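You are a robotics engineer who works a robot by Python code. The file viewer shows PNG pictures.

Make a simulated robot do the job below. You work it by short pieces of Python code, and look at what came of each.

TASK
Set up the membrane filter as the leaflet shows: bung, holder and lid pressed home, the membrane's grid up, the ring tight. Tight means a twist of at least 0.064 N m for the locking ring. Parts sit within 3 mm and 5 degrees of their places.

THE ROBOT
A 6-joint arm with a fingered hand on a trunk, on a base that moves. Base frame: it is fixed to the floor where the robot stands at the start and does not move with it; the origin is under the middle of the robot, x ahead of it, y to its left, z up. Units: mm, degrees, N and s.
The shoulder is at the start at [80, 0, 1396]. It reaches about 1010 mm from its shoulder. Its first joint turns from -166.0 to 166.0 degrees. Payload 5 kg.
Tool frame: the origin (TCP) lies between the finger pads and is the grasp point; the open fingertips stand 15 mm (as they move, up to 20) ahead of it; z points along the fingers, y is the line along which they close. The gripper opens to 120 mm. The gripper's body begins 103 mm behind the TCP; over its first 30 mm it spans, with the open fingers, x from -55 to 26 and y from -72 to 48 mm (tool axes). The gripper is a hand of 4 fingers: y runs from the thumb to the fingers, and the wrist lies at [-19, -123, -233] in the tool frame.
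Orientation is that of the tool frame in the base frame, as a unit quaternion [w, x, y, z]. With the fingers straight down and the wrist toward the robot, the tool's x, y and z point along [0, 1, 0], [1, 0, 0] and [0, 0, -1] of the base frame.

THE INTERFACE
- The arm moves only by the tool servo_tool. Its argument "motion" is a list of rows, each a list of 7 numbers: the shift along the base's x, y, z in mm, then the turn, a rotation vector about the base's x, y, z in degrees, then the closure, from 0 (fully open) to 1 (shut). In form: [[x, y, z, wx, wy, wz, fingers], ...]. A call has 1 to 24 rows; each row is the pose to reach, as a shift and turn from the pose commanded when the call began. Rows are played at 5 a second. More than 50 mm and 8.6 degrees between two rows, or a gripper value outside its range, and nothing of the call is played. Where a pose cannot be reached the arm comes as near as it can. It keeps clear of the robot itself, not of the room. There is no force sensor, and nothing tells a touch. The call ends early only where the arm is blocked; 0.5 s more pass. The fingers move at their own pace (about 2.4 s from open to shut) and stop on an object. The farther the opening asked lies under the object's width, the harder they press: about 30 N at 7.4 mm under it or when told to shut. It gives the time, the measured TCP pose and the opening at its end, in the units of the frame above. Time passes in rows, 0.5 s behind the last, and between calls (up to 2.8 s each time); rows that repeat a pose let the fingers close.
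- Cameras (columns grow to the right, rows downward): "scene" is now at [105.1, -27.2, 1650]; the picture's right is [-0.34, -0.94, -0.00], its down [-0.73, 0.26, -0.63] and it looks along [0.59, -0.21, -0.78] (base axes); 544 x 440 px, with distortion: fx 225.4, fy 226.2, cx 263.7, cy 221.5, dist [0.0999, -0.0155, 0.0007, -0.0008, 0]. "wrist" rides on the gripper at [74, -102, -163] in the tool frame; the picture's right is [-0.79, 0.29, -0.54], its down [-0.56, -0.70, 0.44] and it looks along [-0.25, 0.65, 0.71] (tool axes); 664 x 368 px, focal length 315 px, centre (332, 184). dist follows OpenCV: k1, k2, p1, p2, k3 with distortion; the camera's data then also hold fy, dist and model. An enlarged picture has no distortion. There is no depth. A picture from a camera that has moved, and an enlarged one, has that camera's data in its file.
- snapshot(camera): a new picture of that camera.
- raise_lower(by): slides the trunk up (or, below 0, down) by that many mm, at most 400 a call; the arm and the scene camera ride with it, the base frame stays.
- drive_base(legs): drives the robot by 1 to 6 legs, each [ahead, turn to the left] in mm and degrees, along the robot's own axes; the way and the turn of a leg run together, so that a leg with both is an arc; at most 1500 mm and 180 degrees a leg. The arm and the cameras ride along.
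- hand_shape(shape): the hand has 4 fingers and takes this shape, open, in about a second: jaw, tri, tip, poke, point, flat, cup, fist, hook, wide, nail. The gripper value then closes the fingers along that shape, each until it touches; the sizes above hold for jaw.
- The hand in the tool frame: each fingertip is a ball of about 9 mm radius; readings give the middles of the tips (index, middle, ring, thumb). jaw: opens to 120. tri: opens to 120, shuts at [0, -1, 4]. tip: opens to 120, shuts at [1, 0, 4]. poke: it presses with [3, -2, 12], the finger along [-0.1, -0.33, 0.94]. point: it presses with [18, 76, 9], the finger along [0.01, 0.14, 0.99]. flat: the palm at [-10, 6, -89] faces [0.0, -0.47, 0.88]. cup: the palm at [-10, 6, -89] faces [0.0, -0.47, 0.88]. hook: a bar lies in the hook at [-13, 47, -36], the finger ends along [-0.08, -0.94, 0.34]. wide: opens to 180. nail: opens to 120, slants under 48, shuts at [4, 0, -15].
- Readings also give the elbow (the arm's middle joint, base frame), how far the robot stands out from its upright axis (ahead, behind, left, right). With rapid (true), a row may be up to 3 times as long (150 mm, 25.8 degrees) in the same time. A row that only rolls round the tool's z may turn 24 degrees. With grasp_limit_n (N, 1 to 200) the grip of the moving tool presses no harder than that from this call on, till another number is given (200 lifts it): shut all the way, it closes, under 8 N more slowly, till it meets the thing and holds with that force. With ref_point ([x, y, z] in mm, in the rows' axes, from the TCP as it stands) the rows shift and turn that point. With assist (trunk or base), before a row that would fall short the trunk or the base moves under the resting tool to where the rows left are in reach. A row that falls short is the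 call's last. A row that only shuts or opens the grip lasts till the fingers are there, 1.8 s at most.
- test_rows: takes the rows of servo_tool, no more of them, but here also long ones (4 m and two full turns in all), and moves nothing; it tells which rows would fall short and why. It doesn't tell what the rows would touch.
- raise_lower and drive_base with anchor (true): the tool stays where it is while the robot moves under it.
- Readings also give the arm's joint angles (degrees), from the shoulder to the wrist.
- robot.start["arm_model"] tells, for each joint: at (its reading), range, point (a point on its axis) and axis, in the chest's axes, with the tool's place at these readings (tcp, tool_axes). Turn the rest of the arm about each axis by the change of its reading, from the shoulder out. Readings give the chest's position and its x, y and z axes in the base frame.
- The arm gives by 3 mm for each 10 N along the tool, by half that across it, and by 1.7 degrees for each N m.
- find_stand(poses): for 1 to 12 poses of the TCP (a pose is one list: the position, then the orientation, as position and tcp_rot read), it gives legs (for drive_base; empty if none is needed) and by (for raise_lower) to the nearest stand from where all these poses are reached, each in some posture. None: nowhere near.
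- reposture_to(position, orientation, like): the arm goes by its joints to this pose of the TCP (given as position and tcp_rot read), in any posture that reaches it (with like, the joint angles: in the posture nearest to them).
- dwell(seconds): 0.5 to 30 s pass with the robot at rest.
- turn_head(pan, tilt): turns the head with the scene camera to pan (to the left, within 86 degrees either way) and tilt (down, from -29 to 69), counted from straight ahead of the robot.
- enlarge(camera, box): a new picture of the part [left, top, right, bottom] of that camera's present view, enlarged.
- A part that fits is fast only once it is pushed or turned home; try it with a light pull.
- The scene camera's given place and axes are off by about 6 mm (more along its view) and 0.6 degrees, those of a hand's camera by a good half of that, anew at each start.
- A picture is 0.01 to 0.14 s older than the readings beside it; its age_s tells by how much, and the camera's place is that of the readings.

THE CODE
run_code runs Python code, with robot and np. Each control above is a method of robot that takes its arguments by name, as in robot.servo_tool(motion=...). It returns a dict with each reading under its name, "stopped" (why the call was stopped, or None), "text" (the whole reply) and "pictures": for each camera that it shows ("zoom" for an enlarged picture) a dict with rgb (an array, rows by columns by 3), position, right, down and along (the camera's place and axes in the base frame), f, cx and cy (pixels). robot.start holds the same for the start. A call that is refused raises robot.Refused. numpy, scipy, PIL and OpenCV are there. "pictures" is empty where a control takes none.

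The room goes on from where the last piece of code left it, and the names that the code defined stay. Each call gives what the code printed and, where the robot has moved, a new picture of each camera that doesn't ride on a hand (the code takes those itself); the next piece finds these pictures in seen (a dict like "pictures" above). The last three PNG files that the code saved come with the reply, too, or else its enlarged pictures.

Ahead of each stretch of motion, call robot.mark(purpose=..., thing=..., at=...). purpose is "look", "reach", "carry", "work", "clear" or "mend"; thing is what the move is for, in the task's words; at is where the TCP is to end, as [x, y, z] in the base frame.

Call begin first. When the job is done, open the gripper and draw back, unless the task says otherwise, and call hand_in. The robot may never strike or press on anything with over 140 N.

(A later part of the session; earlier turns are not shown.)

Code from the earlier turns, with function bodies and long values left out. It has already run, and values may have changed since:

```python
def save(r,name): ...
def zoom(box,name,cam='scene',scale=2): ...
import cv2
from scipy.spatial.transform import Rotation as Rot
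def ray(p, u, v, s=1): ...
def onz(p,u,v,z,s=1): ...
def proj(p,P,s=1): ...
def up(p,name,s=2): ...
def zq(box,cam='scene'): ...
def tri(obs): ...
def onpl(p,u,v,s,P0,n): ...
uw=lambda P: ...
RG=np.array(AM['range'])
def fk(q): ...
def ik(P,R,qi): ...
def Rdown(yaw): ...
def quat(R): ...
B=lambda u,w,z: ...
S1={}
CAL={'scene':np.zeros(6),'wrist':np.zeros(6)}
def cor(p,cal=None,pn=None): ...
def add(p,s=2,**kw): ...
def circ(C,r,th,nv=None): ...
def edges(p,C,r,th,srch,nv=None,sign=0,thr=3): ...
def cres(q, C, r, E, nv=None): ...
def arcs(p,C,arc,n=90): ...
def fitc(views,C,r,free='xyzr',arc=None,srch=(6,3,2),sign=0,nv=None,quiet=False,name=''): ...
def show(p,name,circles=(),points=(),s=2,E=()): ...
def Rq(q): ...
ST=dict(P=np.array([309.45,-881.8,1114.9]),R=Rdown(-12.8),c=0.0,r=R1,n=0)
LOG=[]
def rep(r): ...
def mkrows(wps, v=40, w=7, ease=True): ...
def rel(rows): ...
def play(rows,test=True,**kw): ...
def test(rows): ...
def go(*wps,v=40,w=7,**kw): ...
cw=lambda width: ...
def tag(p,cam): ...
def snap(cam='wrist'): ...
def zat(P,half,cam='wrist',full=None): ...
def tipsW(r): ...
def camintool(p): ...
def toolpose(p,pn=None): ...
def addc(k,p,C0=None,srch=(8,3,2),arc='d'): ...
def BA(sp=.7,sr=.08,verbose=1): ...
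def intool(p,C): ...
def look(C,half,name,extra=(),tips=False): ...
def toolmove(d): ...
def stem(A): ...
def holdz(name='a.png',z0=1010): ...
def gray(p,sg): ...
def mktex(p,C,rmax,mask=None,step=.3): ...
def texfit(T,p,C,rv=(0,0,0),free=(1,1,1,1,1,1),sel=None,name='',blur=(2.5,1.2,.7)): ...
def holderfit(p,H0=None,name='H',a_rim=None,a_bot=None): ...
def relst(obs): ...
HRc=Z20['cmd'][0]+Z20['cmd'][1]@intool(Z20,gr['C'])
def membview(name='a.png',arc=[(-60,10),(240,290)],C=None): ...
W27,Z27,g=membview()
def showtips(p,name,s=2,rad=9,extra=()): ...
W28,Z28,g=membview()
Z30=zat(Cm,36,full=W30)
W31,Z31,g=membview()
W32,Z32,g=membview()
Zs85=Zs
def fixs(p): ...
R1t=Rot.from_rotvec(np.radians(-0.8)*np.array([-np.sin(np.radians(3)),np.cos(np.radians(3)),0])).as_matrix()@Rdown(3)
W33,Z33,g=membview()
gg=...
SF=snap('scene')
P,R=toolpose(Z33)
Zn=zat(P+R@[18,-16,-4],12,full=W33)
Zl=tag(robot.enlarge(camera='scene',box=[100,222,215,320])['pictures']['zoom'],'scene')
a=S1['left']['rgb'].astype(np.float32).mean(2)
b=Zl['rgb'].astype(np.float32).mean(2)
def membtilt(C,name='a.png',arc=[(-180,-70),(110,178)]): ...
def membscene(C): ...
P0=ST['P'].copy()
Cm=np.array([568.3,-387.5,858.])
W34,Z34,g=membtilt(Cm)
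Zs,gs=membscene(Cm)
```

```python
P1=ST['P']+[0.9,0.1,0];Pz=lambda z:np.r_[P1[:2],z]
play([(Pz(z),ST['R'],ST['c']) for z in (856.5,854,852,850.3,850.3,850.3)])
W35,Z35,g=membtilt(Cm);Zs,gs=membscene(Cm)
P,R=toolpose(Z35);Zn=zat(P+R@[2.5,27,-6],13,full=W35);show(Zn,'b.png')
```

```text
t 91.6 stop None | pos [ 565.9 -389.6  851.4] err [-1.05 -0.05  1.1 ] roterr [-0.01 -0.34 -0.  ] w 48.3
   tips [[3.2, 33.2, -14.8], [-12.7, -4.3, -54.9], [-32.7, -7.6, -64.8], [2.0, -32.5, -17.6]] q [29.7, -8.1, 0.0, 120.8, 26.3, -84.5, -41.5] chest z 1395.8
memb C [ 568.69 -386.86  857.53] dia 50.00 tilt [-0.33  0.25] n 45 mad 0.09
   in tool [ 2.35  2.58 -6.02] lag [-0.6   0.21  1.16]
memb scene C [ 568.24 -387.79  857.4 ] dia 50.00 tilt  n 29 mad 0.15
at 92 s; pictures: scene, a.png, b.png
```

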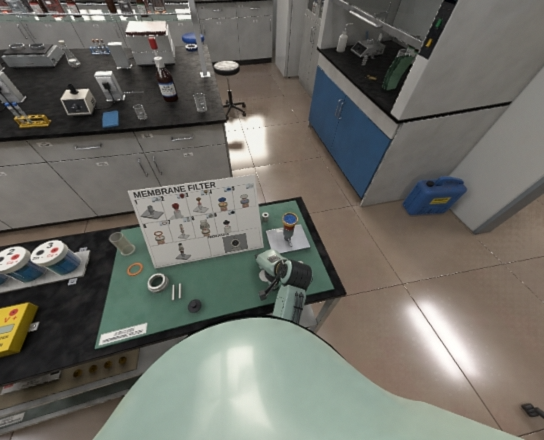

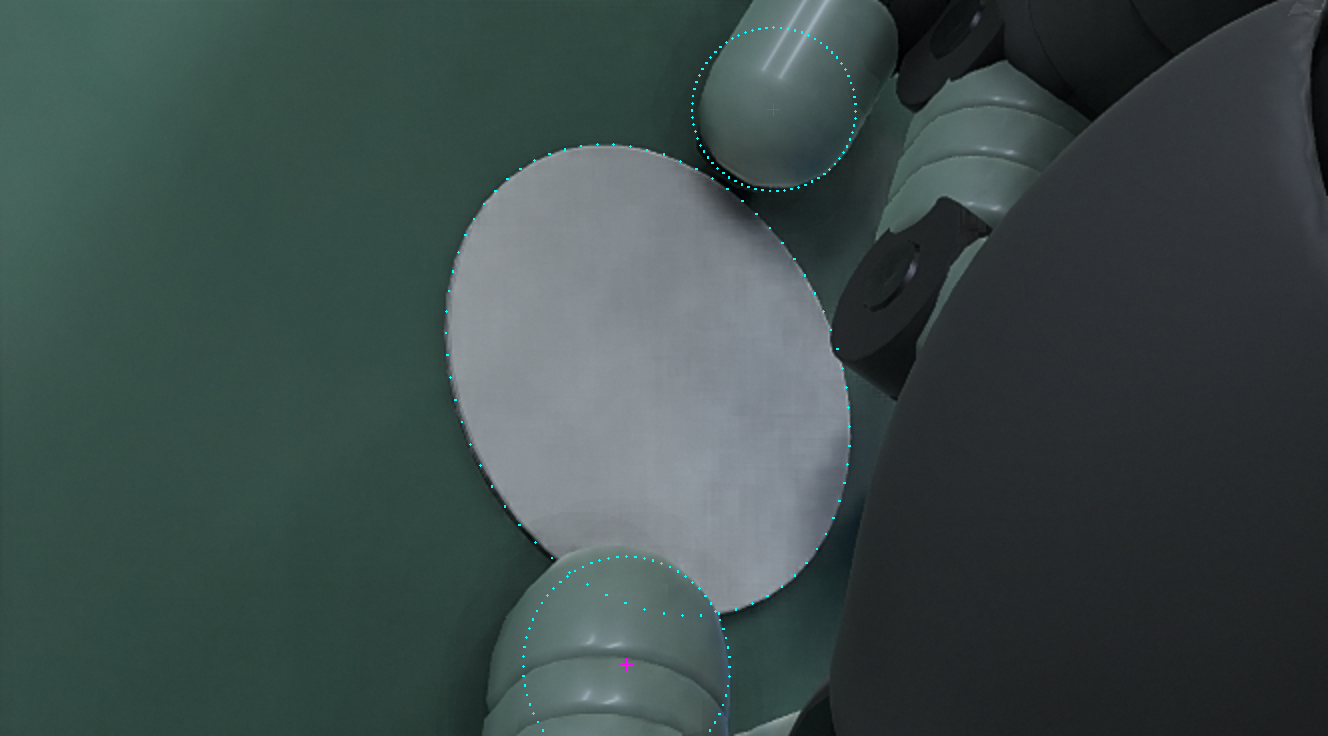

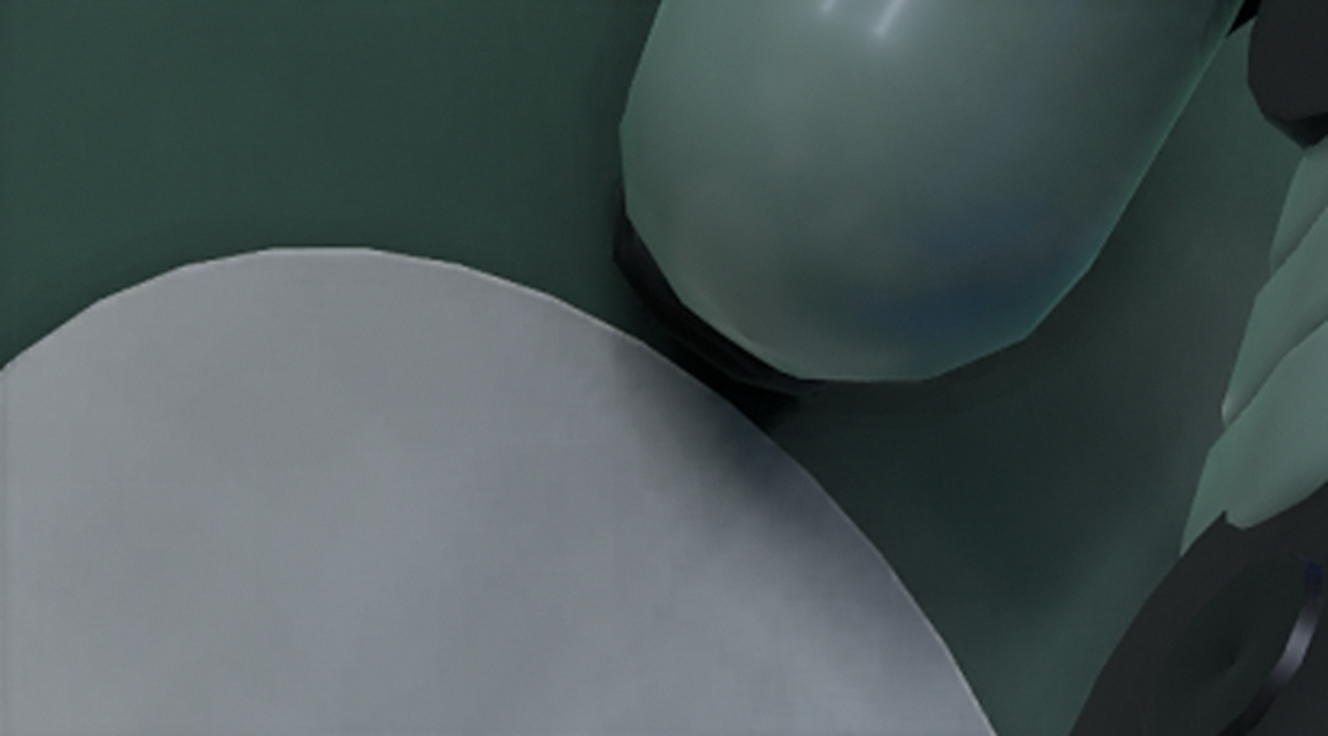

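```python
play([(Pz(849.6),ST['R'],ST['c']),(Pz(849.6),ST['R'],1.0)],grasp_limit_n=5)
W36,Z36,g=membtilt(Cm,arc=[(-150,-70),(110,170)])
P,R=toolpose(Z36);Zn=zat(P+R@[2.5,25,-6],13,full=W36);show(Zn,'b.png')
```

```text
t 92.5 stop None | pos [ 566.  -389.7  851.5] err [-0.95 -0.15  1.9 ] roterr [-0.09 -0.42 -0.  ] w 42.3
   tips [[3.1, 29.3, -15.2], [-12.7, -4.3, -54.9], [-33.4, -7.8, -65.1], [3.0, -31.9, -16.6]] q [29.8, -8.1, 0.0, 120.8, 26.3, -84.4, -41.5] chest z 1395.7
memb C [ 567.65 -383.26  857.77] dia 50.00 tilt [-0.13 -0.02] n 37 mad 0.09
   in tool [ 6.04  1.68 -6.07] lag [-0.55  0.17  2.08]
at 92 s; pictures: scene, a.png, b.png
```

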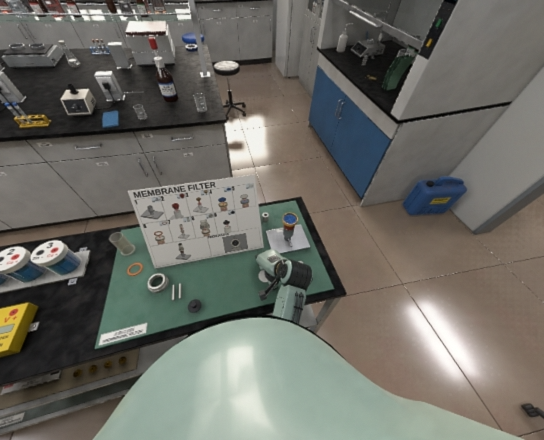

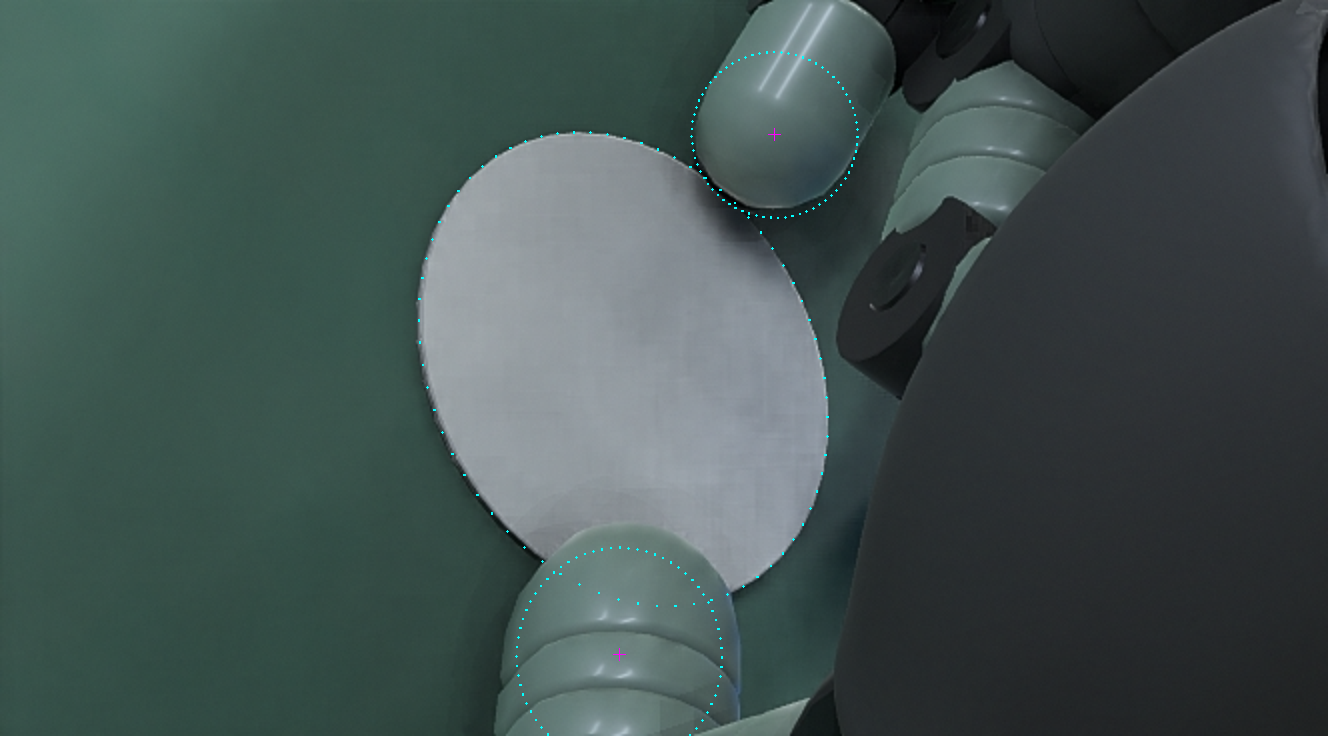

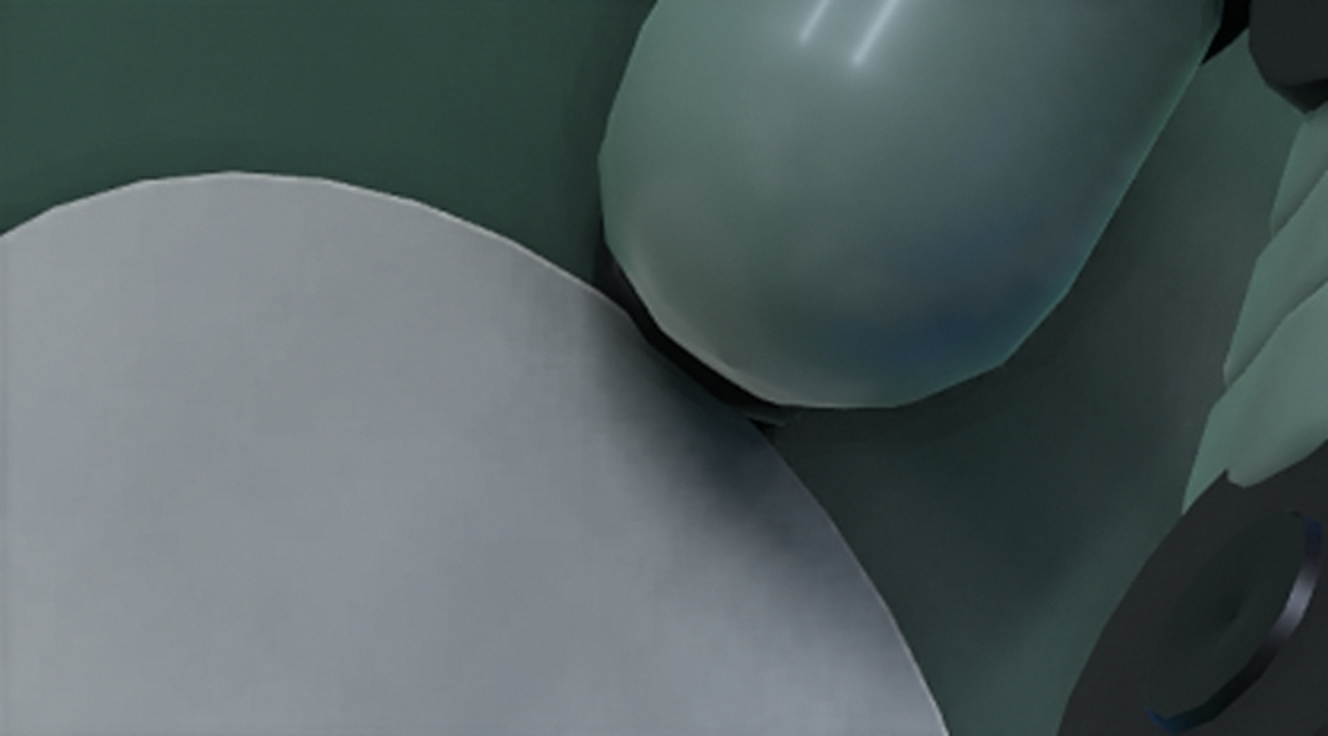

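```python
play([(Pz(z),ST['R'],ST['c']) for z in (854,860,860)])
W37,Z37,g=membtilt(g['C']+[0,1,5],arc=[(-150,-70),(110,170)])
show(Z37,'b.png')
```

```text
t 93.3 stop None | pos [ 566.8 -388.8  860.1] err [-0.15  0.75  0.1 ] roterr [-0.01 -0.34 -0.  ] w 41.5
   tips [[3.1, 29.3, -15.2], [-11.2, -4.6, -65.2], [-33.2, -6.3, -75.0], [3.0, -31.9, -16.6]] q [29.8, -7.8, 0.0, 122.0, 26.2, -85.9, -40.8] chest z 1395.7
memb C [ 566.4  -382.4   866.82] dia 50.00 tilt [0.46 0.33] n 37 mad 0.09
   in tool [ 6.39  2.08 -6.03] lag [-2.19  0.65  0.77]
at 93 s; pictures: scene, a.png, b.png
```

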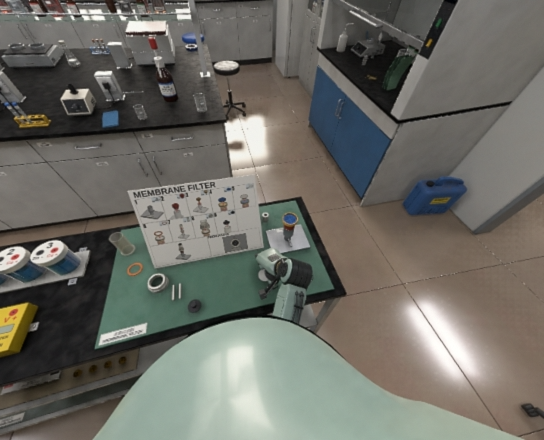

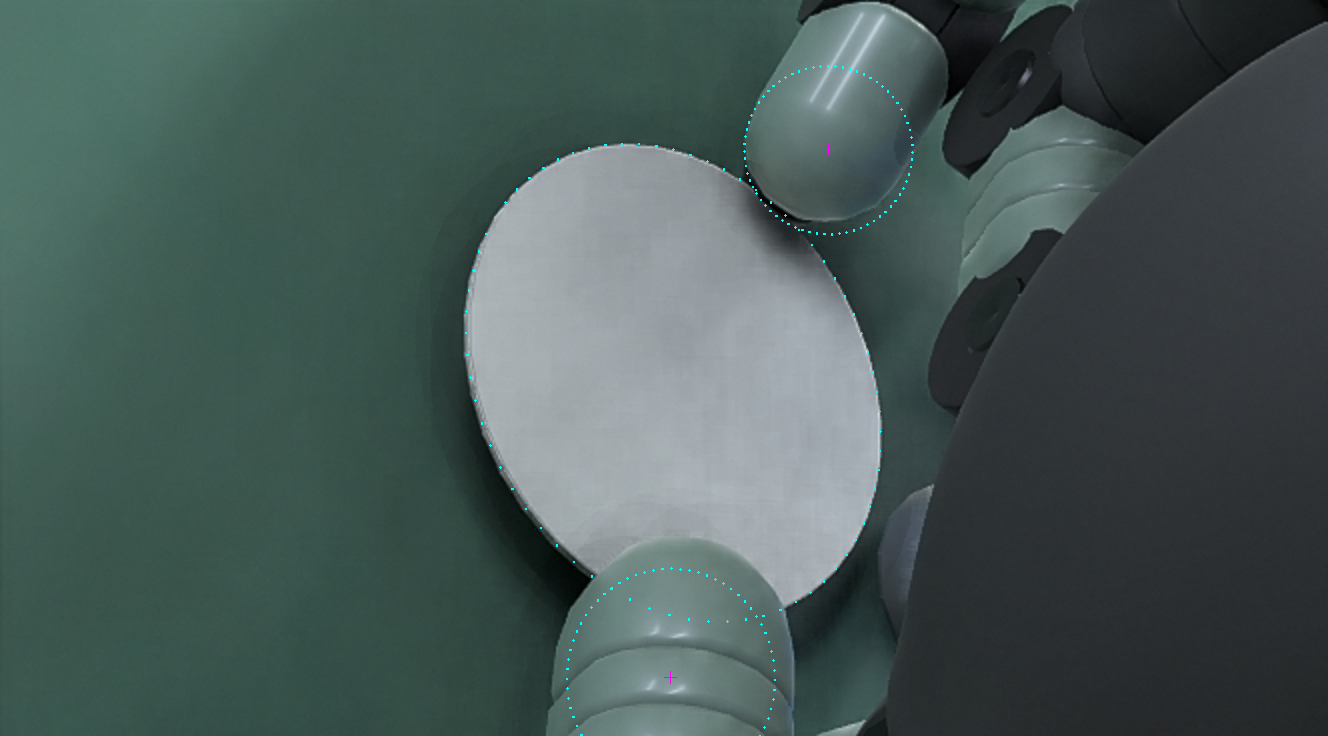

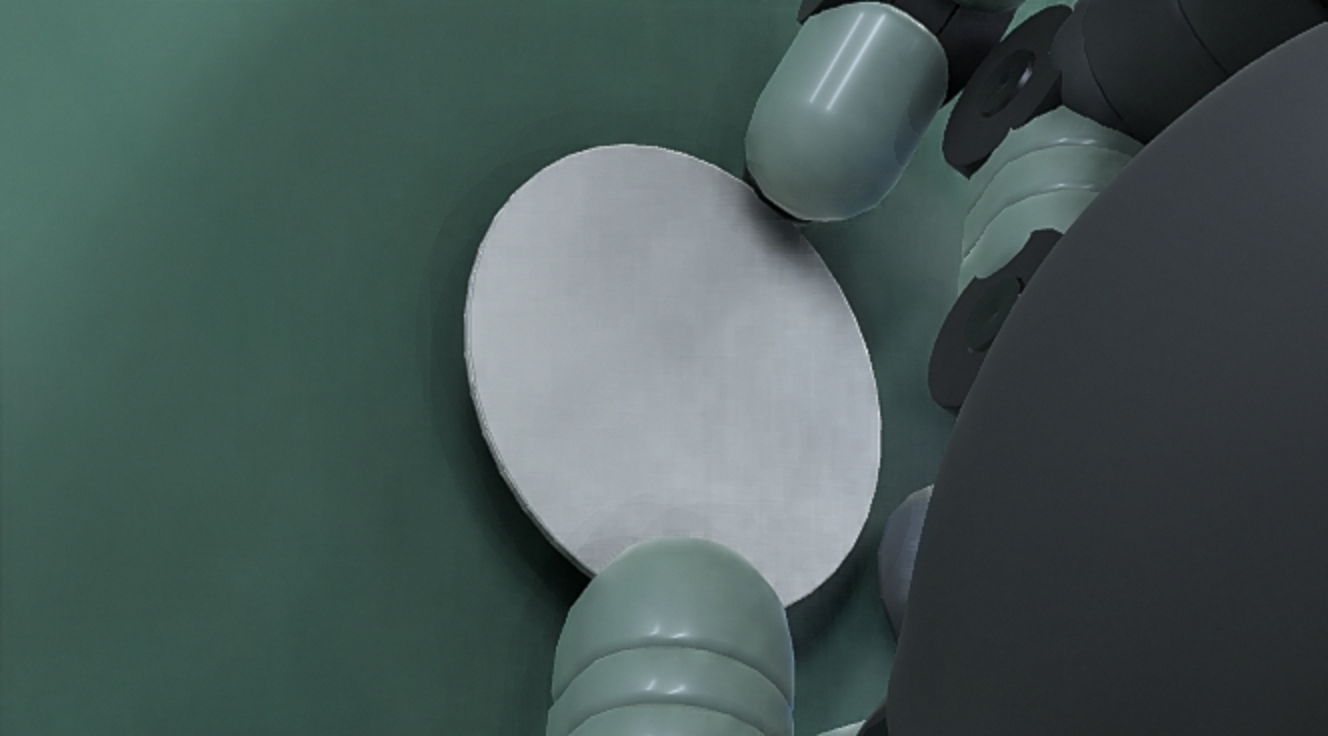

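```python
rep(robot.dwell(seconds=3))
W38,Z38,g=membtilt(g['C'],arc=[(-150,-70),(110,170)])
```

```text
t 96.3 stop None | pos [ 567.  -388.7  860. ] err [0.05 0.85 0.  ] roterr [ 0.07 -0.25  0.  ] w 41.5
   tips [[3.1, 29.3, -15.2], [-12.3, -3.1, -66.8], [-33.3, -5.7, -75.9], [3.0, -31.9, -16.6]] q [29.7, -7.8, 0.0, 122.0, 26.2, -85.9, -40.8] chest z 1395.7
memb C [ 566.73 -382.34  866.49] dia 50.00 tilt [0.71 0.31] n 37 mad 0.08
   in tool [ 6.35  2.22 -5.92] lag [-2.01  0.75  0.54]
at 96 s; pictures: scene, a.png
```

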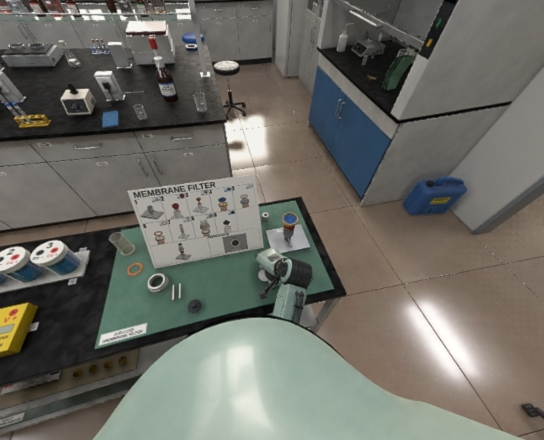

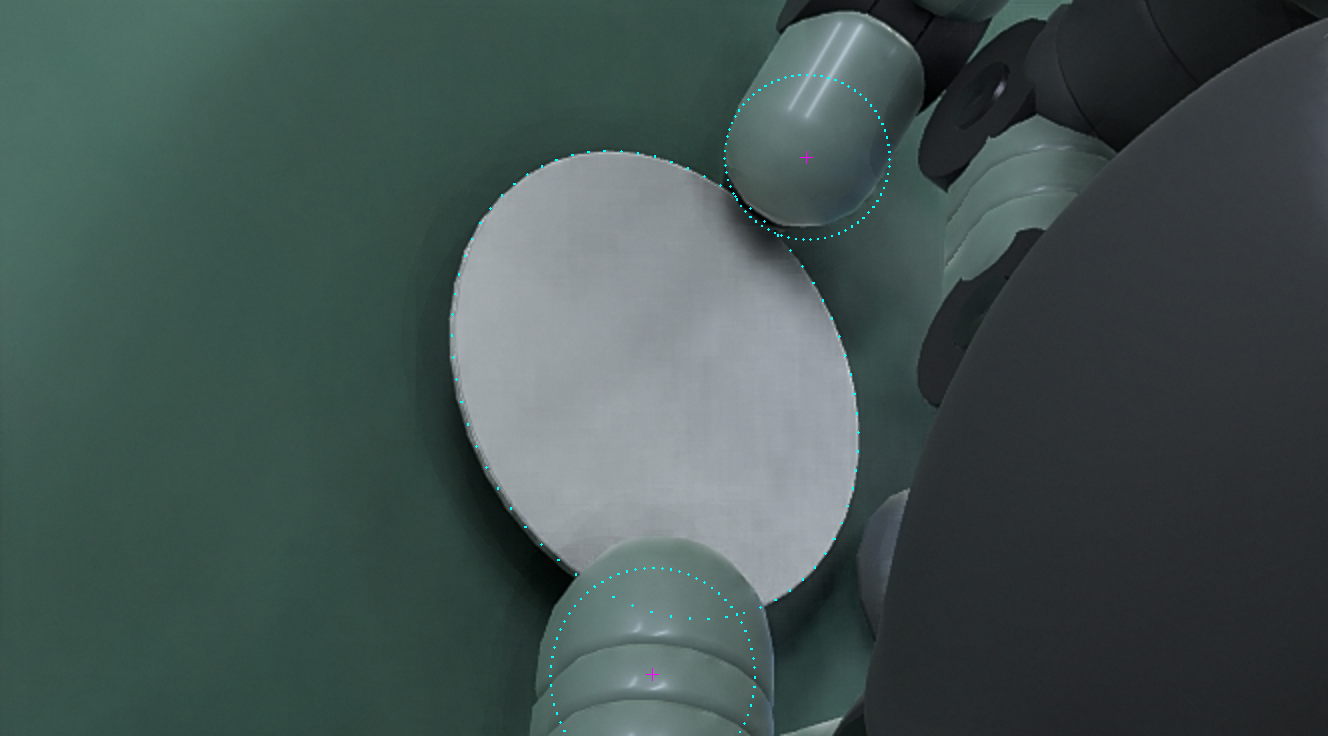

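```python
DO=np.array([6.35,2.2,-5.5])
def Rroll(es_ang,th):
    # es: horizontal direction from the disc toward the hand; tool +x side down
    es=np.array([np.cos(np.radians(es_ang)),np.sin(np.radians(es_ang)),0]);Z=np.array([0,0,1.]);c,s=np.cos(np.radians(th)),np.sin(np.radians(th))
    x=c*es-s*Z;z=-s*es-c*Z;return np.array([x,np.cross(z,x),z]).T,es
CH=np.array([134.4,-188.5,1395.7]);RH=Rot.from_euler('z',-12.82,degrees=True).as_matrix()
def ikw(P,R,qi,dz=0):
    q,e=ik(RH.T@(P-CH-[0,0,dz]),RH.T@R,qi);pts=[CH+[0,0,dz]+RH@p for p in fk(q)[2]];return q,e,pts
FLOOR=HRc-[0,0,7]
def relpose(es_ang,th,lift=0,back=1.5):
    R,es=Rroll(es_ang,th);low=FLOOR-es*(25.3-back)+[0,0,lift];Cc=low-25*R[:,0];return Cc-R@DO,R
q=np.array(ST['r']['joint angles'])
np.set_printoptions(precision=0)
for ea in (138,153,168,183):
    P,R=relpose(ea,112);R0_=ST['R'];qq=q.copy();Pm=B(670,-310,1040);out=[]
    rv=Rot.from_matrix(R@R0_.T).as_rotvec()
    for f in np.linspace(0,1,7):
        Ri=Rot.from_rotvec(f*rv).as_matrix()@R0_;qq,e,pts=ikw(Pm,Ri,qq);out.append(round(e))
    print(ea,'total',np.degrees(np.linalg.norm(rv)),out)
    qq,e,pts=ikw(P,R,qq);print('   q',qq,round(e),'elbow',uw(pts[3]),'wrist',uw(pts[5]),'cam',uw(P+R@[80,-115,-178]),'knuckle',uw(P+R@[20,65,-70]))
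np.set_printoptions(precision=2)
```

```text
138 total 117.49250740221845 [1, 0, 0, 0, 0, 0, 75]
   q [  38.   -4.    0.  110.   85.  -45. -172.] 71 elbow [ 259. -164.  987.] wrist [ 521. -377. 1043.] cam [ 609. -426.  888.] knuckle [ 766. -309.  984.]
153 total 121.6921775468997 [1, 0, 0, 0, 0, 0, 67]
   q [  46.    3.    0.  102.   93.  -67. -172.] 74 elbow [ 291. -199.  991.] wrist [ 524. -444. 1042.] cam [ 625. -467.  888.] knuckle [ 747. -313.  984.]
168 total 126.8780334321275 [1, 0, 0, 0, 0, 0, 55]
   q [  49.   10.    0.   92.   99.  -84. -172.] 75 elbow [ 322. -241. 1002.] wrist [ 542. -500. 1037.] cam [ 652. -501.  888.] knuckle [ 729. -321.  984.]
183 total 132.90715051560838 [1, 0, 0, 0, 0, 0, 45]
   q [  49.   18.    0.   81.  104.  -99. -172.] 77 elbow [ 354. -281. 1020.] wrist [ 573. -544. 1032.] cam [ 686. -528.  888.] knuckle [ 714. -334.  984.]
at 96 s; pictures: none, as the robot has not moved
```

```python
RGs=RG.copy();np.set_printoptions(precision=0)
RG[6]=[-260,260]
for dz in (-250,-125,0,120):
  for ea in (110,135,160,185,210):
    P,R=relpose(ea,110);qq=np.array([46,3,0,102,93,-67,-180.])
    qq,e,pts=ikw(P,R,qq,dz)
    print(dz,ea,qq,round(e),'elbow',uw(pts[3]),'wrist',uw(pts[5]))
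RG[:]=RGs
np.set_printoptions(precision=2)
```

```text
-250 110 [  20.    4.    0.  134.    3.  -32. -105.] 0 elbow [ 313. -181.  742.] wrist [ 554. -274.  967.]
-250 135 [  37.    7.    0.  129.   65.  -48. -143.] 0 elbow [ 322. -214.  747.] wrist [ 528. -376.  967.]
-250 160 [  47.   17.    0.  115.   94.  -71. -153.] 0 elbow [ 358. -274.  769.] wrist [ 547. -479.  967.]
-250 185 [  48.   30.    0.   94.  111.  -93. -156.] 0 elbow [ 407. -335.  812.] wrist [ 608. -564.  967.]
-250 210 [  45.   44.    0.   68.  121. -115. -158.] 2 elbow [ 467. -378.  878.] wrist [ 698. -614.  967.]
-125 110 [  20.   -6.    0.  120.   12.   -9. -114.] 0 elbow [ 250. -157.  862.] wrist [ 554. -274.  967.]
-125 135 [  37.   -2.    0.  116.   87.  -42. -173.] 0 elbow [ 272. -174.  863.] wrist [ 528. -376.  967.]
-125 160 [  47.   10.    0.  102.  101.  -73. -174.] 0 elbow [ 323. -236.  876.] wrist [ 547. -479.  967.]
-125 185 [  48.   24.    0.   81.  109.  -99. -174.] 0 elbow [ 385. -310.  916.] wrist [ 608. -564.  967.]
-125 210 [  45.   35.    0.   64.  113. -115. -172.] 37 elbow [ 437. -345.  959.] wrist [ 677. -588.  975.]
0 110 [  22.   -8.    0.  102.  158.  -13. -260.] 8 elbow [ 234. -150.  987.] wrist [ 549. -282.  971.]
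0 135 [  37.   -4.    0.   97.  109.  -45. -204.] 0 elbow [ 259. -164.  987.] wrist [ 528. -376.  967.]
0 160 [  47.    8.    0.   83.  106.  -78. -194.] 0 elbow [ 316. -228.  998.] wrist [ 547. -479.  967.]
0 185 [  48.   25.    0.   58.  105. -106. -195.] 0 elbow [ 388. -314. 1044.] wrist [ 608. -564.  967.]
0 210 [  44.   32.    0.   50.  103. -115. -191.] 68 elbow [ 429. -334. 1073.] wrist [ 664. -568.  989.]
120 110 [  26.   -5.    0.   80.  158.  -31. -260.] 28 elbow [ 254. -159. 1107.] wrist [ 538. -301.  981.]
120 135 [  37.    0.    0.   72.  125.  -55. -229.] 0 elbow [ 283. -183. 1109.] wrist [ 528. -376.  967.]
120 160 [  47.   14.    0.   54.  109.  -85. -217.] 0 elbow [ 343. -258. 1130.] wrist [ 547. -479.  967.]
120 185 [  48.   39.    0.   12.   94. -109. -228.] 15 elbow [ 439. -374. 1225.] wrist [ 597. -555.  981.]
120 210 [  45.   48.    0.    2.   79. -115. -230.] 82 elbow [ 479. -396. 1275.] wrist [ 644. -567. 1029.]
at 96 s; pictures: none, as the robot has not moved
```

```python
np.set_printoptions(precision=0)
EA=160;Pf,Rf=relpose(EA,111);R0_=ST['R'].copy();rv=Rot.from_matrix(Rf@R0_.T).as_rotvec();Rs=lambda f:Rot.from_rotvec(f*rv).as_matrix()@R0_
Pm=B(680,-325,1010);qq=q.copy()
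for f,P,dz in [(0,ST['P']+[0,0,40],0),(.2,B(655,-280,950),0),(.4,B(668,-305,985),0),(.62,Pm,0),(.62,Pm,-80),(.62,Pm,-165),(.8,B(725,-360,1045),-165),(1,Pf+[0,0,22],-165),(1,Pf,-165)]:
    qq,e,pts=ikw(P,Rs(f),qq,dz);print(f,dz,qq,round(e),'elbow',uw(pts[3]),'wrist',uw(pts[5]),'cam',uw(P+Rs(f)@[80,-115,-178]))
np.set_printoptions(precision=2)
rows=mkrows([(ST['P']+[0,0,35],Rs(0),None),(B(655,-280,950),Rs(.2),None),(Pm,Rs(.62),None)],v=16,w=5);test(rows)
```

```text
0 0 [ 30.  -5.   0. 127.  26. -93. -37.] 0 elbow [ 251. -158.  987.] wrist [ 519. -314. 1131.] cam [ 501. -216. 1076.]
0.2 0 [ 31. -11.   0. 135.  29. -79. -56.] 0 elbow [ 218. -138.  989.] wrist [ 478. -296. 1146.] cam [ 468. -218. 1063.]
0.4 0 [ 37. -16.   0. 134.  44. -65. -86.] 0 elbow [ 191. -111.  994.] wrist [ 442. -306. 1121.] cam [ 450. -254. 1021.]
0.62 0 [  46.  -17.    0.  126.   73.  -60. -130.] 0 elbow [192. -95. 996.] wrist [ 422. -338. 1067.] cam [ 459. -313.  962.]
0.62 -80 [  46.  -13.    0.  137.   65.  -65. -114.] 0 elbow [ 213. -117.  911.] wrist [ 422. -338. 1067.] cam [ 459. -313.  962.]
0.62 -165 [ 46.  -4.   0. 146.  59. -74. -96.] 0 elbow [ 258. -165.  822.] wrist [ 422. -338. 1067.] cam [ 459. -313.  962.]
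0.8 -165 [  48.    3.    0.  132.   78.  -68. -126.] 0 elbow [ 288. -200.  826.] wrist [ 464. -402. 1038.] cam [ 526. -395.  942.]
1 -165 [  47.   13.    0.  109.   99.  -72. -165.] 0 elbow [ 337. -251.  842.] wrist [ 547. -479.  985.] cam [ 635. -483.  912.]
1 -165 [  47.   11.    0.  106.  100.  -72. -169.] 0 elbow [ 331. -245.  840.] wrist [ 547. -479.  963.] cam [ 635. -483.  890.]
19 would fall short: row 14, 15, 16, 17, 18, 19 (row 14: the arm would meet the robot's body; short by 7.0 mm and 4.0 degrees; another posture of the arm reaches the last pose; with assist the robot looks for a place from which the rows are in reach)
fingertips at the last pose, as now bent (base frame): [[605.0, -429.0, 1021.0], [545.0, -428.0, 1042.0], [538.0, -434.0, 1062.0], [564.0, -470.0, 1004.0]]
at 96 s; pictures: scene
```

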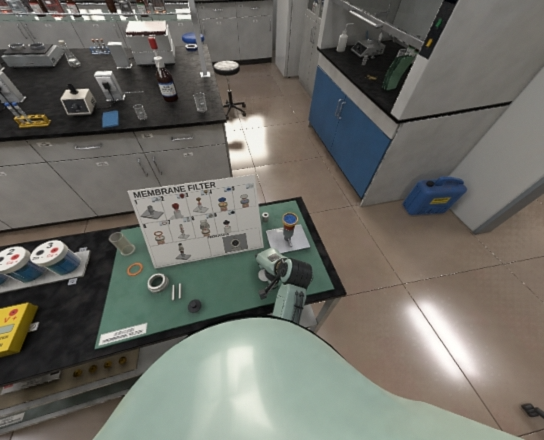

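```python
np.set_printoptions(precision=0)
Pm=B(765,-365,1065);qq=q.copy()
plan=[(0,ST['P']+[0,0,35],0),(.12,B(675,-290,985),0),(.3,B(725,-335,1055),0),(.7,Pm,0),(.7,Pm,-80),(.7,Pm,-165),(.85,B(772,-378,1060),-165),(1,Pf+[0,0,22],-165),(1,Pf,-165)]
for f,P,dz in plan:
    qq,e,pts=ikw(P,Rs(f),qq,dz);print(f,dz,qq,round(e),'elbow',uw(pts[3]),'wrist',uw(pts[5]),'cam',uw(P+Rs(f)@[80,-115,-178]),'knuckle',uw(P+Rs(f)@[20,65,-70]))
np.set_printoptions(precision=2)
rows=mkrows([(P,Rs(f),None) for f,P,dz in plan[:4]],v=18,w=5.5);test(rows)
```

```text
0 0 [ 30.  -6.   0. 126.  26. -92. -38.] 0 elbow [ 249. -156.  987.] wrist [ 519. -314. 1126.] cam [ 501. -216. 1071.] knuckle [ 692. -227.  966.]
0.12 0 [ 30.   1.   0. 133.  27. -94. -43.] 0 elbow [ 288. -180.  989.] wrist [ 521. -318. 1198.] cam [ 507. -231. 1125.] knuckle [ 715. -238. 1058.]
0.3 0 [ 33.   5.   0. 134.  33. -85. -60.] 0 elbow [ 312. -198.  994.] wrist [ 522. -341. 1223.] cam [ 520. -275. 1130.] knuckle [ 737. -263. 1119.]
0.7 0 [  42.   -3.    0.  117.   75.  -58. -133.] 0 elbow [ 264. -169.  987.] wrist [ 503. -389. 1093.] cam [ 551. -373.  991.] knuckle [ 728. -275. 1075.]
0.7 -80 [  42.    2.    0.  127.   67.  -63. -118.] 0 elbow [ 290. -193.  910.] wrist [ 503. -389. 1093.] cam [ 551. -373.  991.] knuckle [ 728. -275. 1075.]
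0.7 -165 [  42.   11.    0.  134.   61.  -70. -102.] 0 elbow [ 335. -235.  838.] wrist [ 503. -389. 1093.] cam [ 551. -373.  991.] knuckle [ 728. -275. 1075.]
0.85 -165 [  45.    9.    0.  123.   81.  -66. -134.] 0 elbow [ 322. -232.  835.] wrist [ 514. -431. 1037.] cam [ 583. -428.  946.] knuckle [ 725. -294. 1043.]
1 -165 [  47.   13.    0.  109.   99.  -72. -165.] 0 elbow [ 337. -251.  842.] wrist [ 547. -479.  985.] cam [ 635. -483.  912.] knuckle [ 738. -316. 1007.]
1 -165 [  47.   11.    0.  106.  100.  -72. -169.] 0 elbow [ 331. -245.  840.] wrist [ 547. -479.  963.] cam [ 635. -483.  890.] knuckle [ 738. -316.  985.]
23 every row is in reach
fingertips at the last pose, as now bent (base frame): [[677.0, -484.0, 1072.0], [616.0, -485.0, 1087.0], [606.0, -489.0, 1108.0], [640.0, -530.0, 1057.0]]
at 96 s; pictures: scene
```

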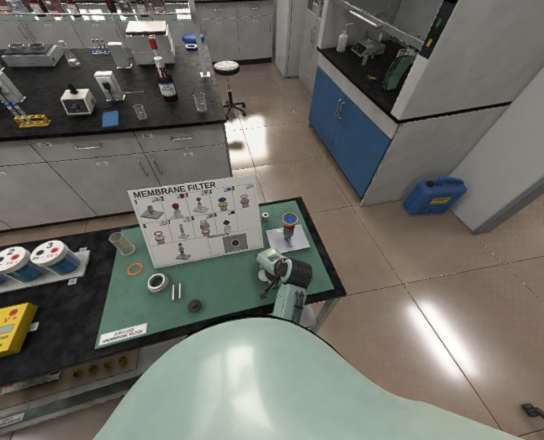

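```python
robot.mark(purpose='mend',thing='membrane',at=[float(x) for x in Pm])
play(rows)
def held(name='a.png',off=None,half=38,arc=[(-150,-70),(110,170)]):
    w=snap();P,R=toolpose(w);C=P+R@(DO if off is None else off);z=zat(C,half,full=w)
    # fit in the tool frame
    q=cor(z);zt=dict(rgb=z['rgb'],f=z['f'],cx=z['cx'],cy=z['cy'],cam='none',position=F3@R.T@(q['position']-P),right=F3@R.T@q['right'],down=F3@R.T@q['down'],along=F3@R.T@q['along'])
    g=fitc(zt,F3@((DO if off is None else off)-[0,0,.45]),25,free='xyzt',arc=arc,srch=(6,3,2),quiet=True)
    print('held at',F3@g['C'],'tilt',np.degrees(g['nv'][:2]),'lag',P-ST['P']);show(zt,name,[g]);return w,z,F3@g['C'],F3@g['nv']
CAL['none']=np.zeros(6);F3=np.diag([1.,-1,-1])
W39,Z39,c,nv=held()
```

```text
t 101.4 stop None | pos [ 670.  -517.  1066.1] err [-2.26 -0.75  1.1 ] roterr [ 0.22 -0.07 -0.21] w 0.0
   tips [[6.1, 4.9, -14.7], [-10.7, -2.5, -66.4], [-33.3, -5.7, -75.9], [3.3, -9.5, -16.8]] q [41.8, -3.2, 0.0, 117.7, 74.8, -58.2, -133.0] chest z 1395.7
held at [ 19.95 -24.28 -34.98] tilt [-18.29  14.92] lag [-1.61 -0.02  1.51]
at 101 s; pictures: scene, a.png
```

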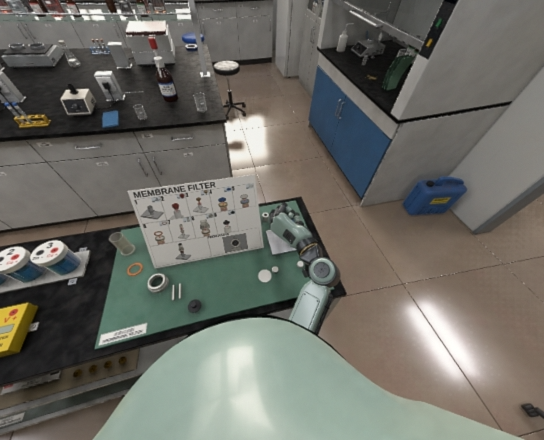

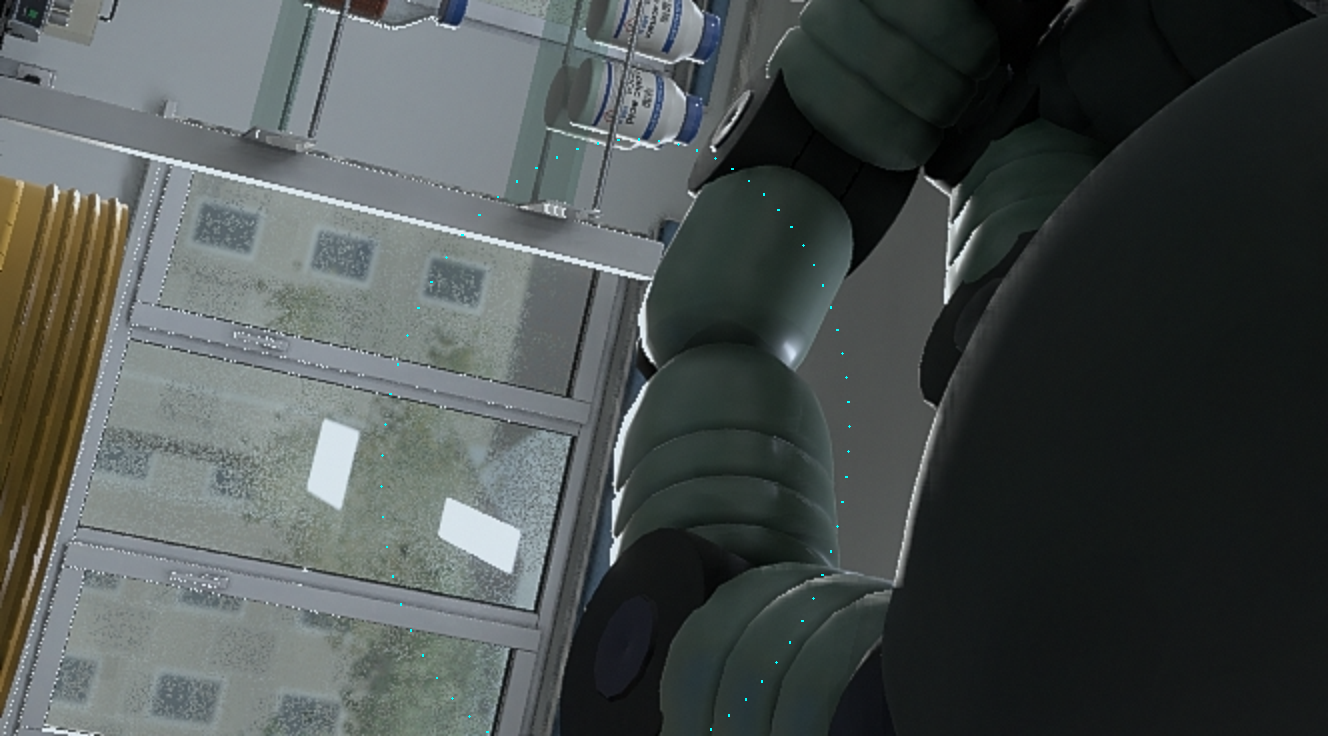

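```python
SF=snap('scene');Zs=tag(zoom([245,252,305,297],'a.png'),'scene')
Zh=zat(ST['P']+[-15,10,0],50,'scene',SF);show(Zh,'b.png');up(W39,'c.png')
```

```text
at 101 s; pictures: a.png, b.png, c.png
```

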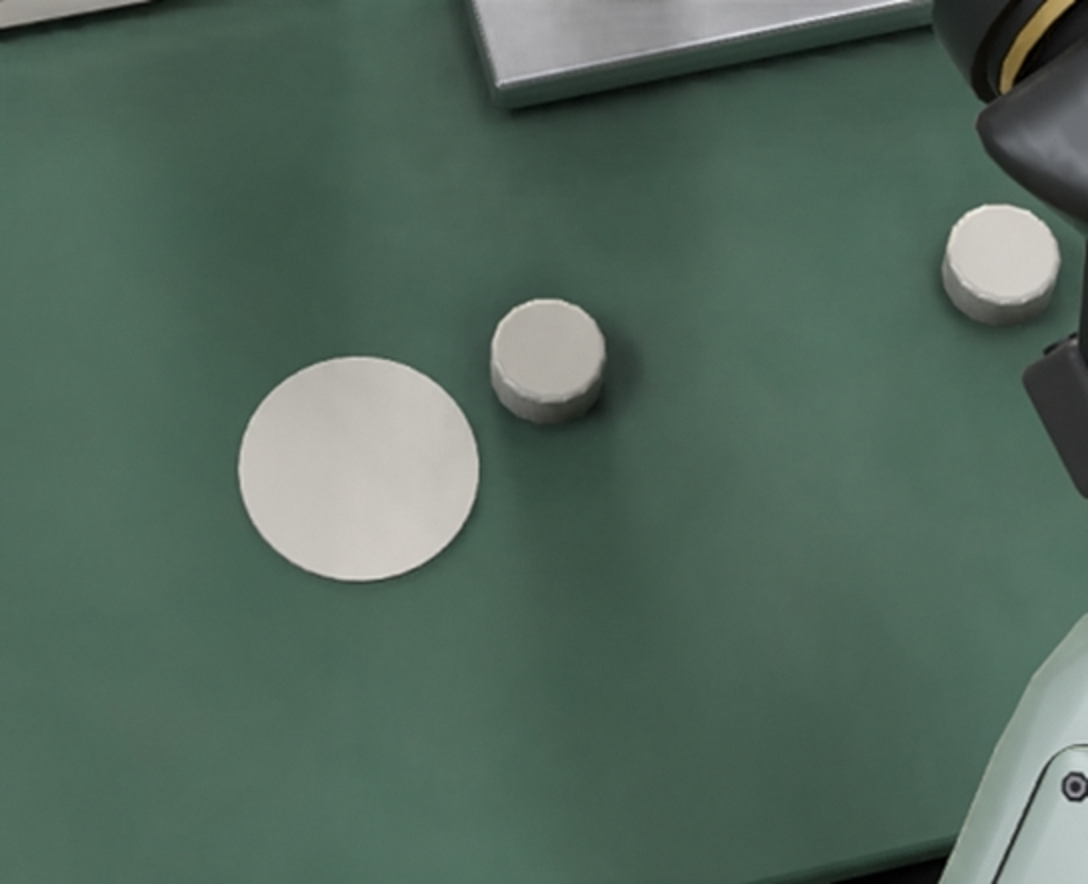

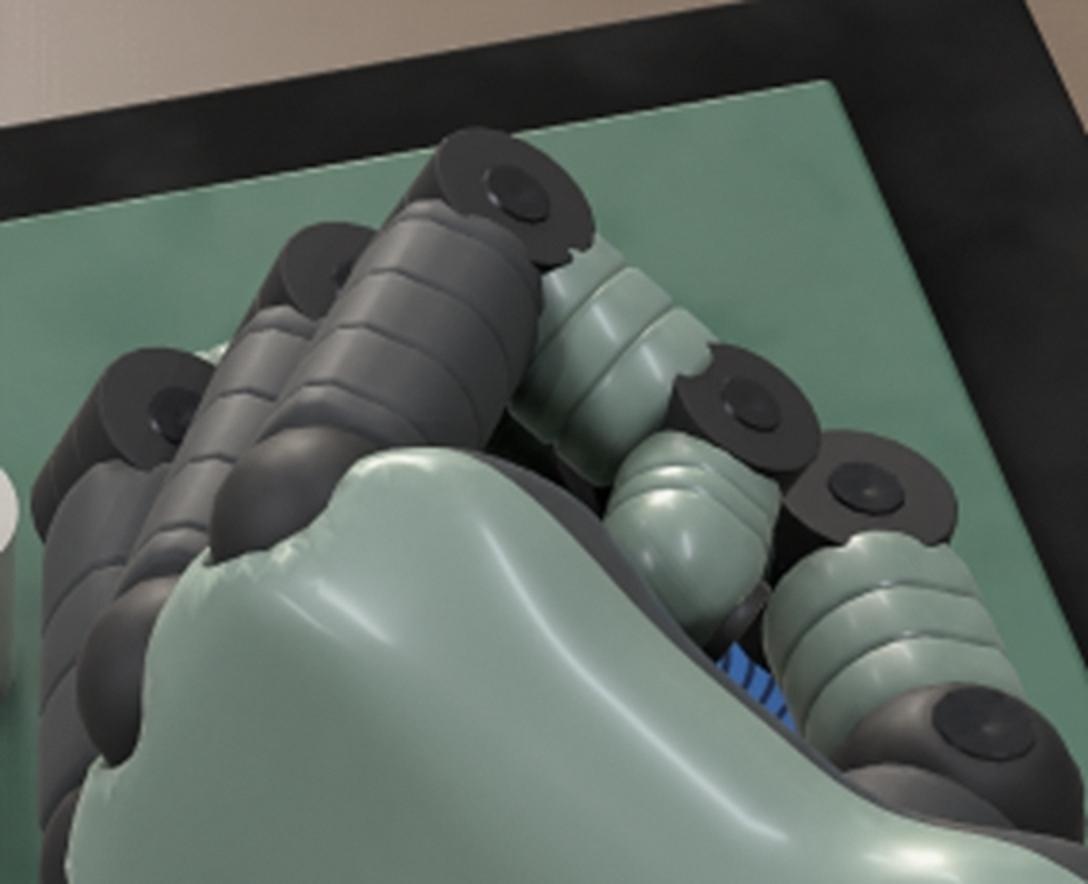

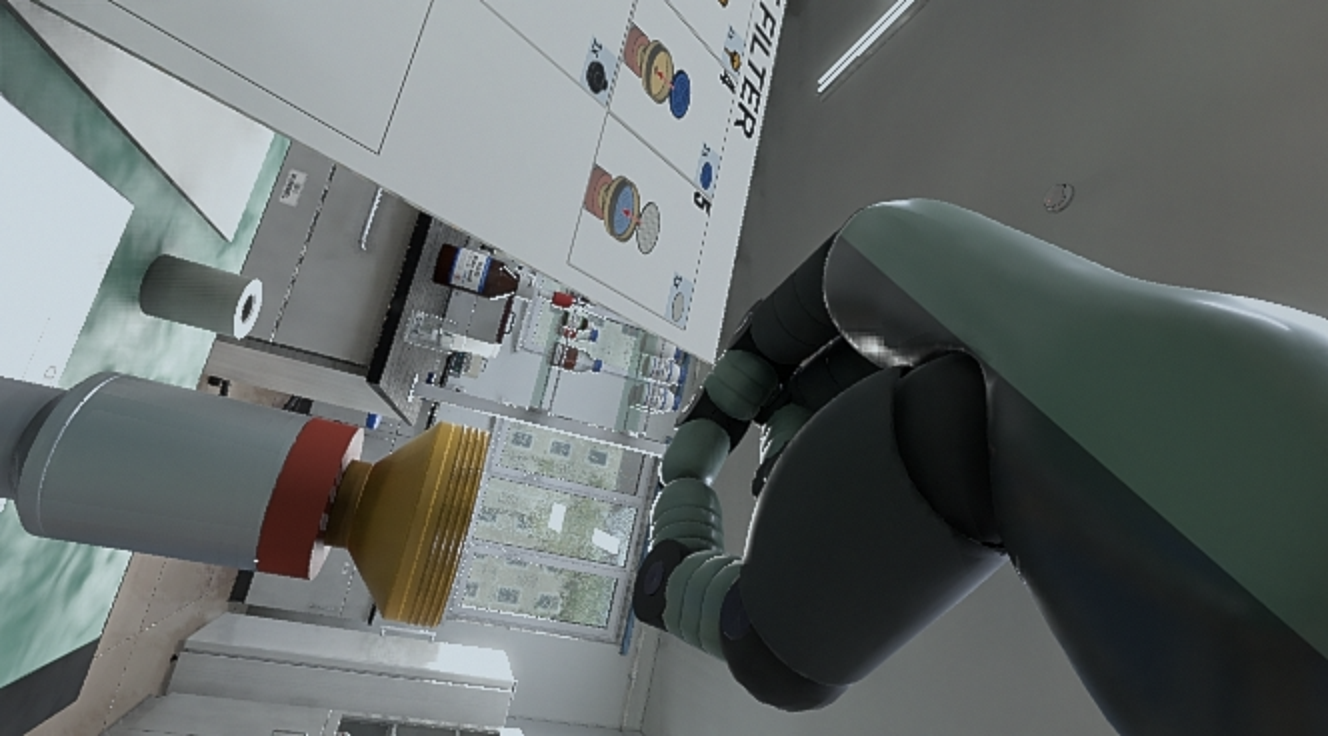

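```python
g=fitc(fixs(Zs),onz(cor(Zs),359,468,857.4,2),25,free='xy',srch=(8,3,2),name='memb');Cm=g['C'].copy()
for uv in ((548,350),(1002,252)):
    gp=fitc(fixs(Zs),onz(cor(Zs),*uv,869.3,2),12,free='xyr',arc=[(80,280)],srch=(5,3,2),name='pedestal')
Zn=tag(zoom([135,215,215,290],'a.png','wrist'),'wrist')
print(Zn['position'])
```

```text
memb C [ 568.02 -382.99  857.4 ] dia 50.00 tilt  n 90 mad 0.05
pedestal C [ 569.81 -427.69  869.3 ] dia 23.57 tilt  n 51 mad 0.12
pedestal C [ 548.59 -525.2   869.3 ] dia 23.56 tilt  n 51 mad 0.11
[ 480.  -478.4  998.2]
at 101 s; pictures: a.png
```

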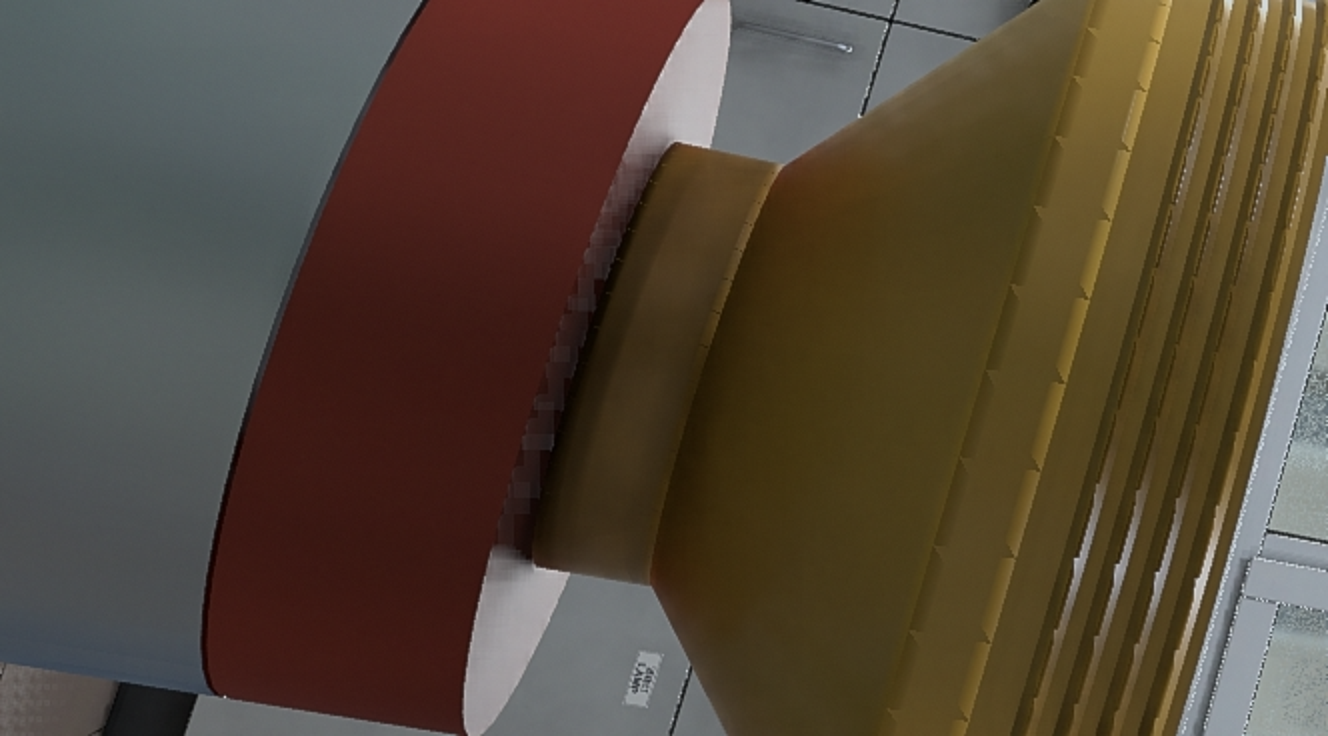

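```python
Pp=Cm+[1.0,0,0]-R1t@np.array([3.2,2.8,0]);Pp[2]=862
robot.mark(purpose='mend',thing='membrane',at=[float(Pp[0]),float(Pp[1]),851.])
rows=mkrows([(B(725,-335,1050),Rs(.3),cw(40)),(B(668,-282,965),Rs(.1),cw(47.5)),(Pp+[0,0,30],R1t,cw(47.5)),(Pp,R1t,cw(47.5))],v=30,w=7.5);rows+=[rows[-1]];test(rows);play(rows)
W40,Z40,g=membtilt(Cm+[0,0,.5],arc=[(-180,-70),(110,178)])
```

```text
17 every row is in reach
fingertips at the last pose, as now bent (base frame): [[570.0, -380.0, 877.0], [562.0, -398.0, 929.0], [561.0, -420.0, 938.0], [556.0, -384.0, 879.0]]
t 105.2 stop None | pos [ 567.1 -386.8  861.6] err [ 0.71 -0.47 -0.4 ] roterr [-0.19  0.15 -0.16] w 48.1
   tips [[2.2, 33.6, -14.2], [-11.0, -4.2, -55.1], [-32.7, -8.2, -66.3], [2.2, -33.3, -15.7]] q [29.1, -7.9, 0.0, 122.6, 25.4, -86.2, -40.1] chest z 1395.7
memb C [ 567.2  -381.63  858.4 ] dia 50.00 tilt [-0.18  0.08] n 46 mad 0.07
   in tool [4.41 2.96 4.03] lag [-1.96  0.17  0.42]
at 105 s; pictures: scene, a.png
```

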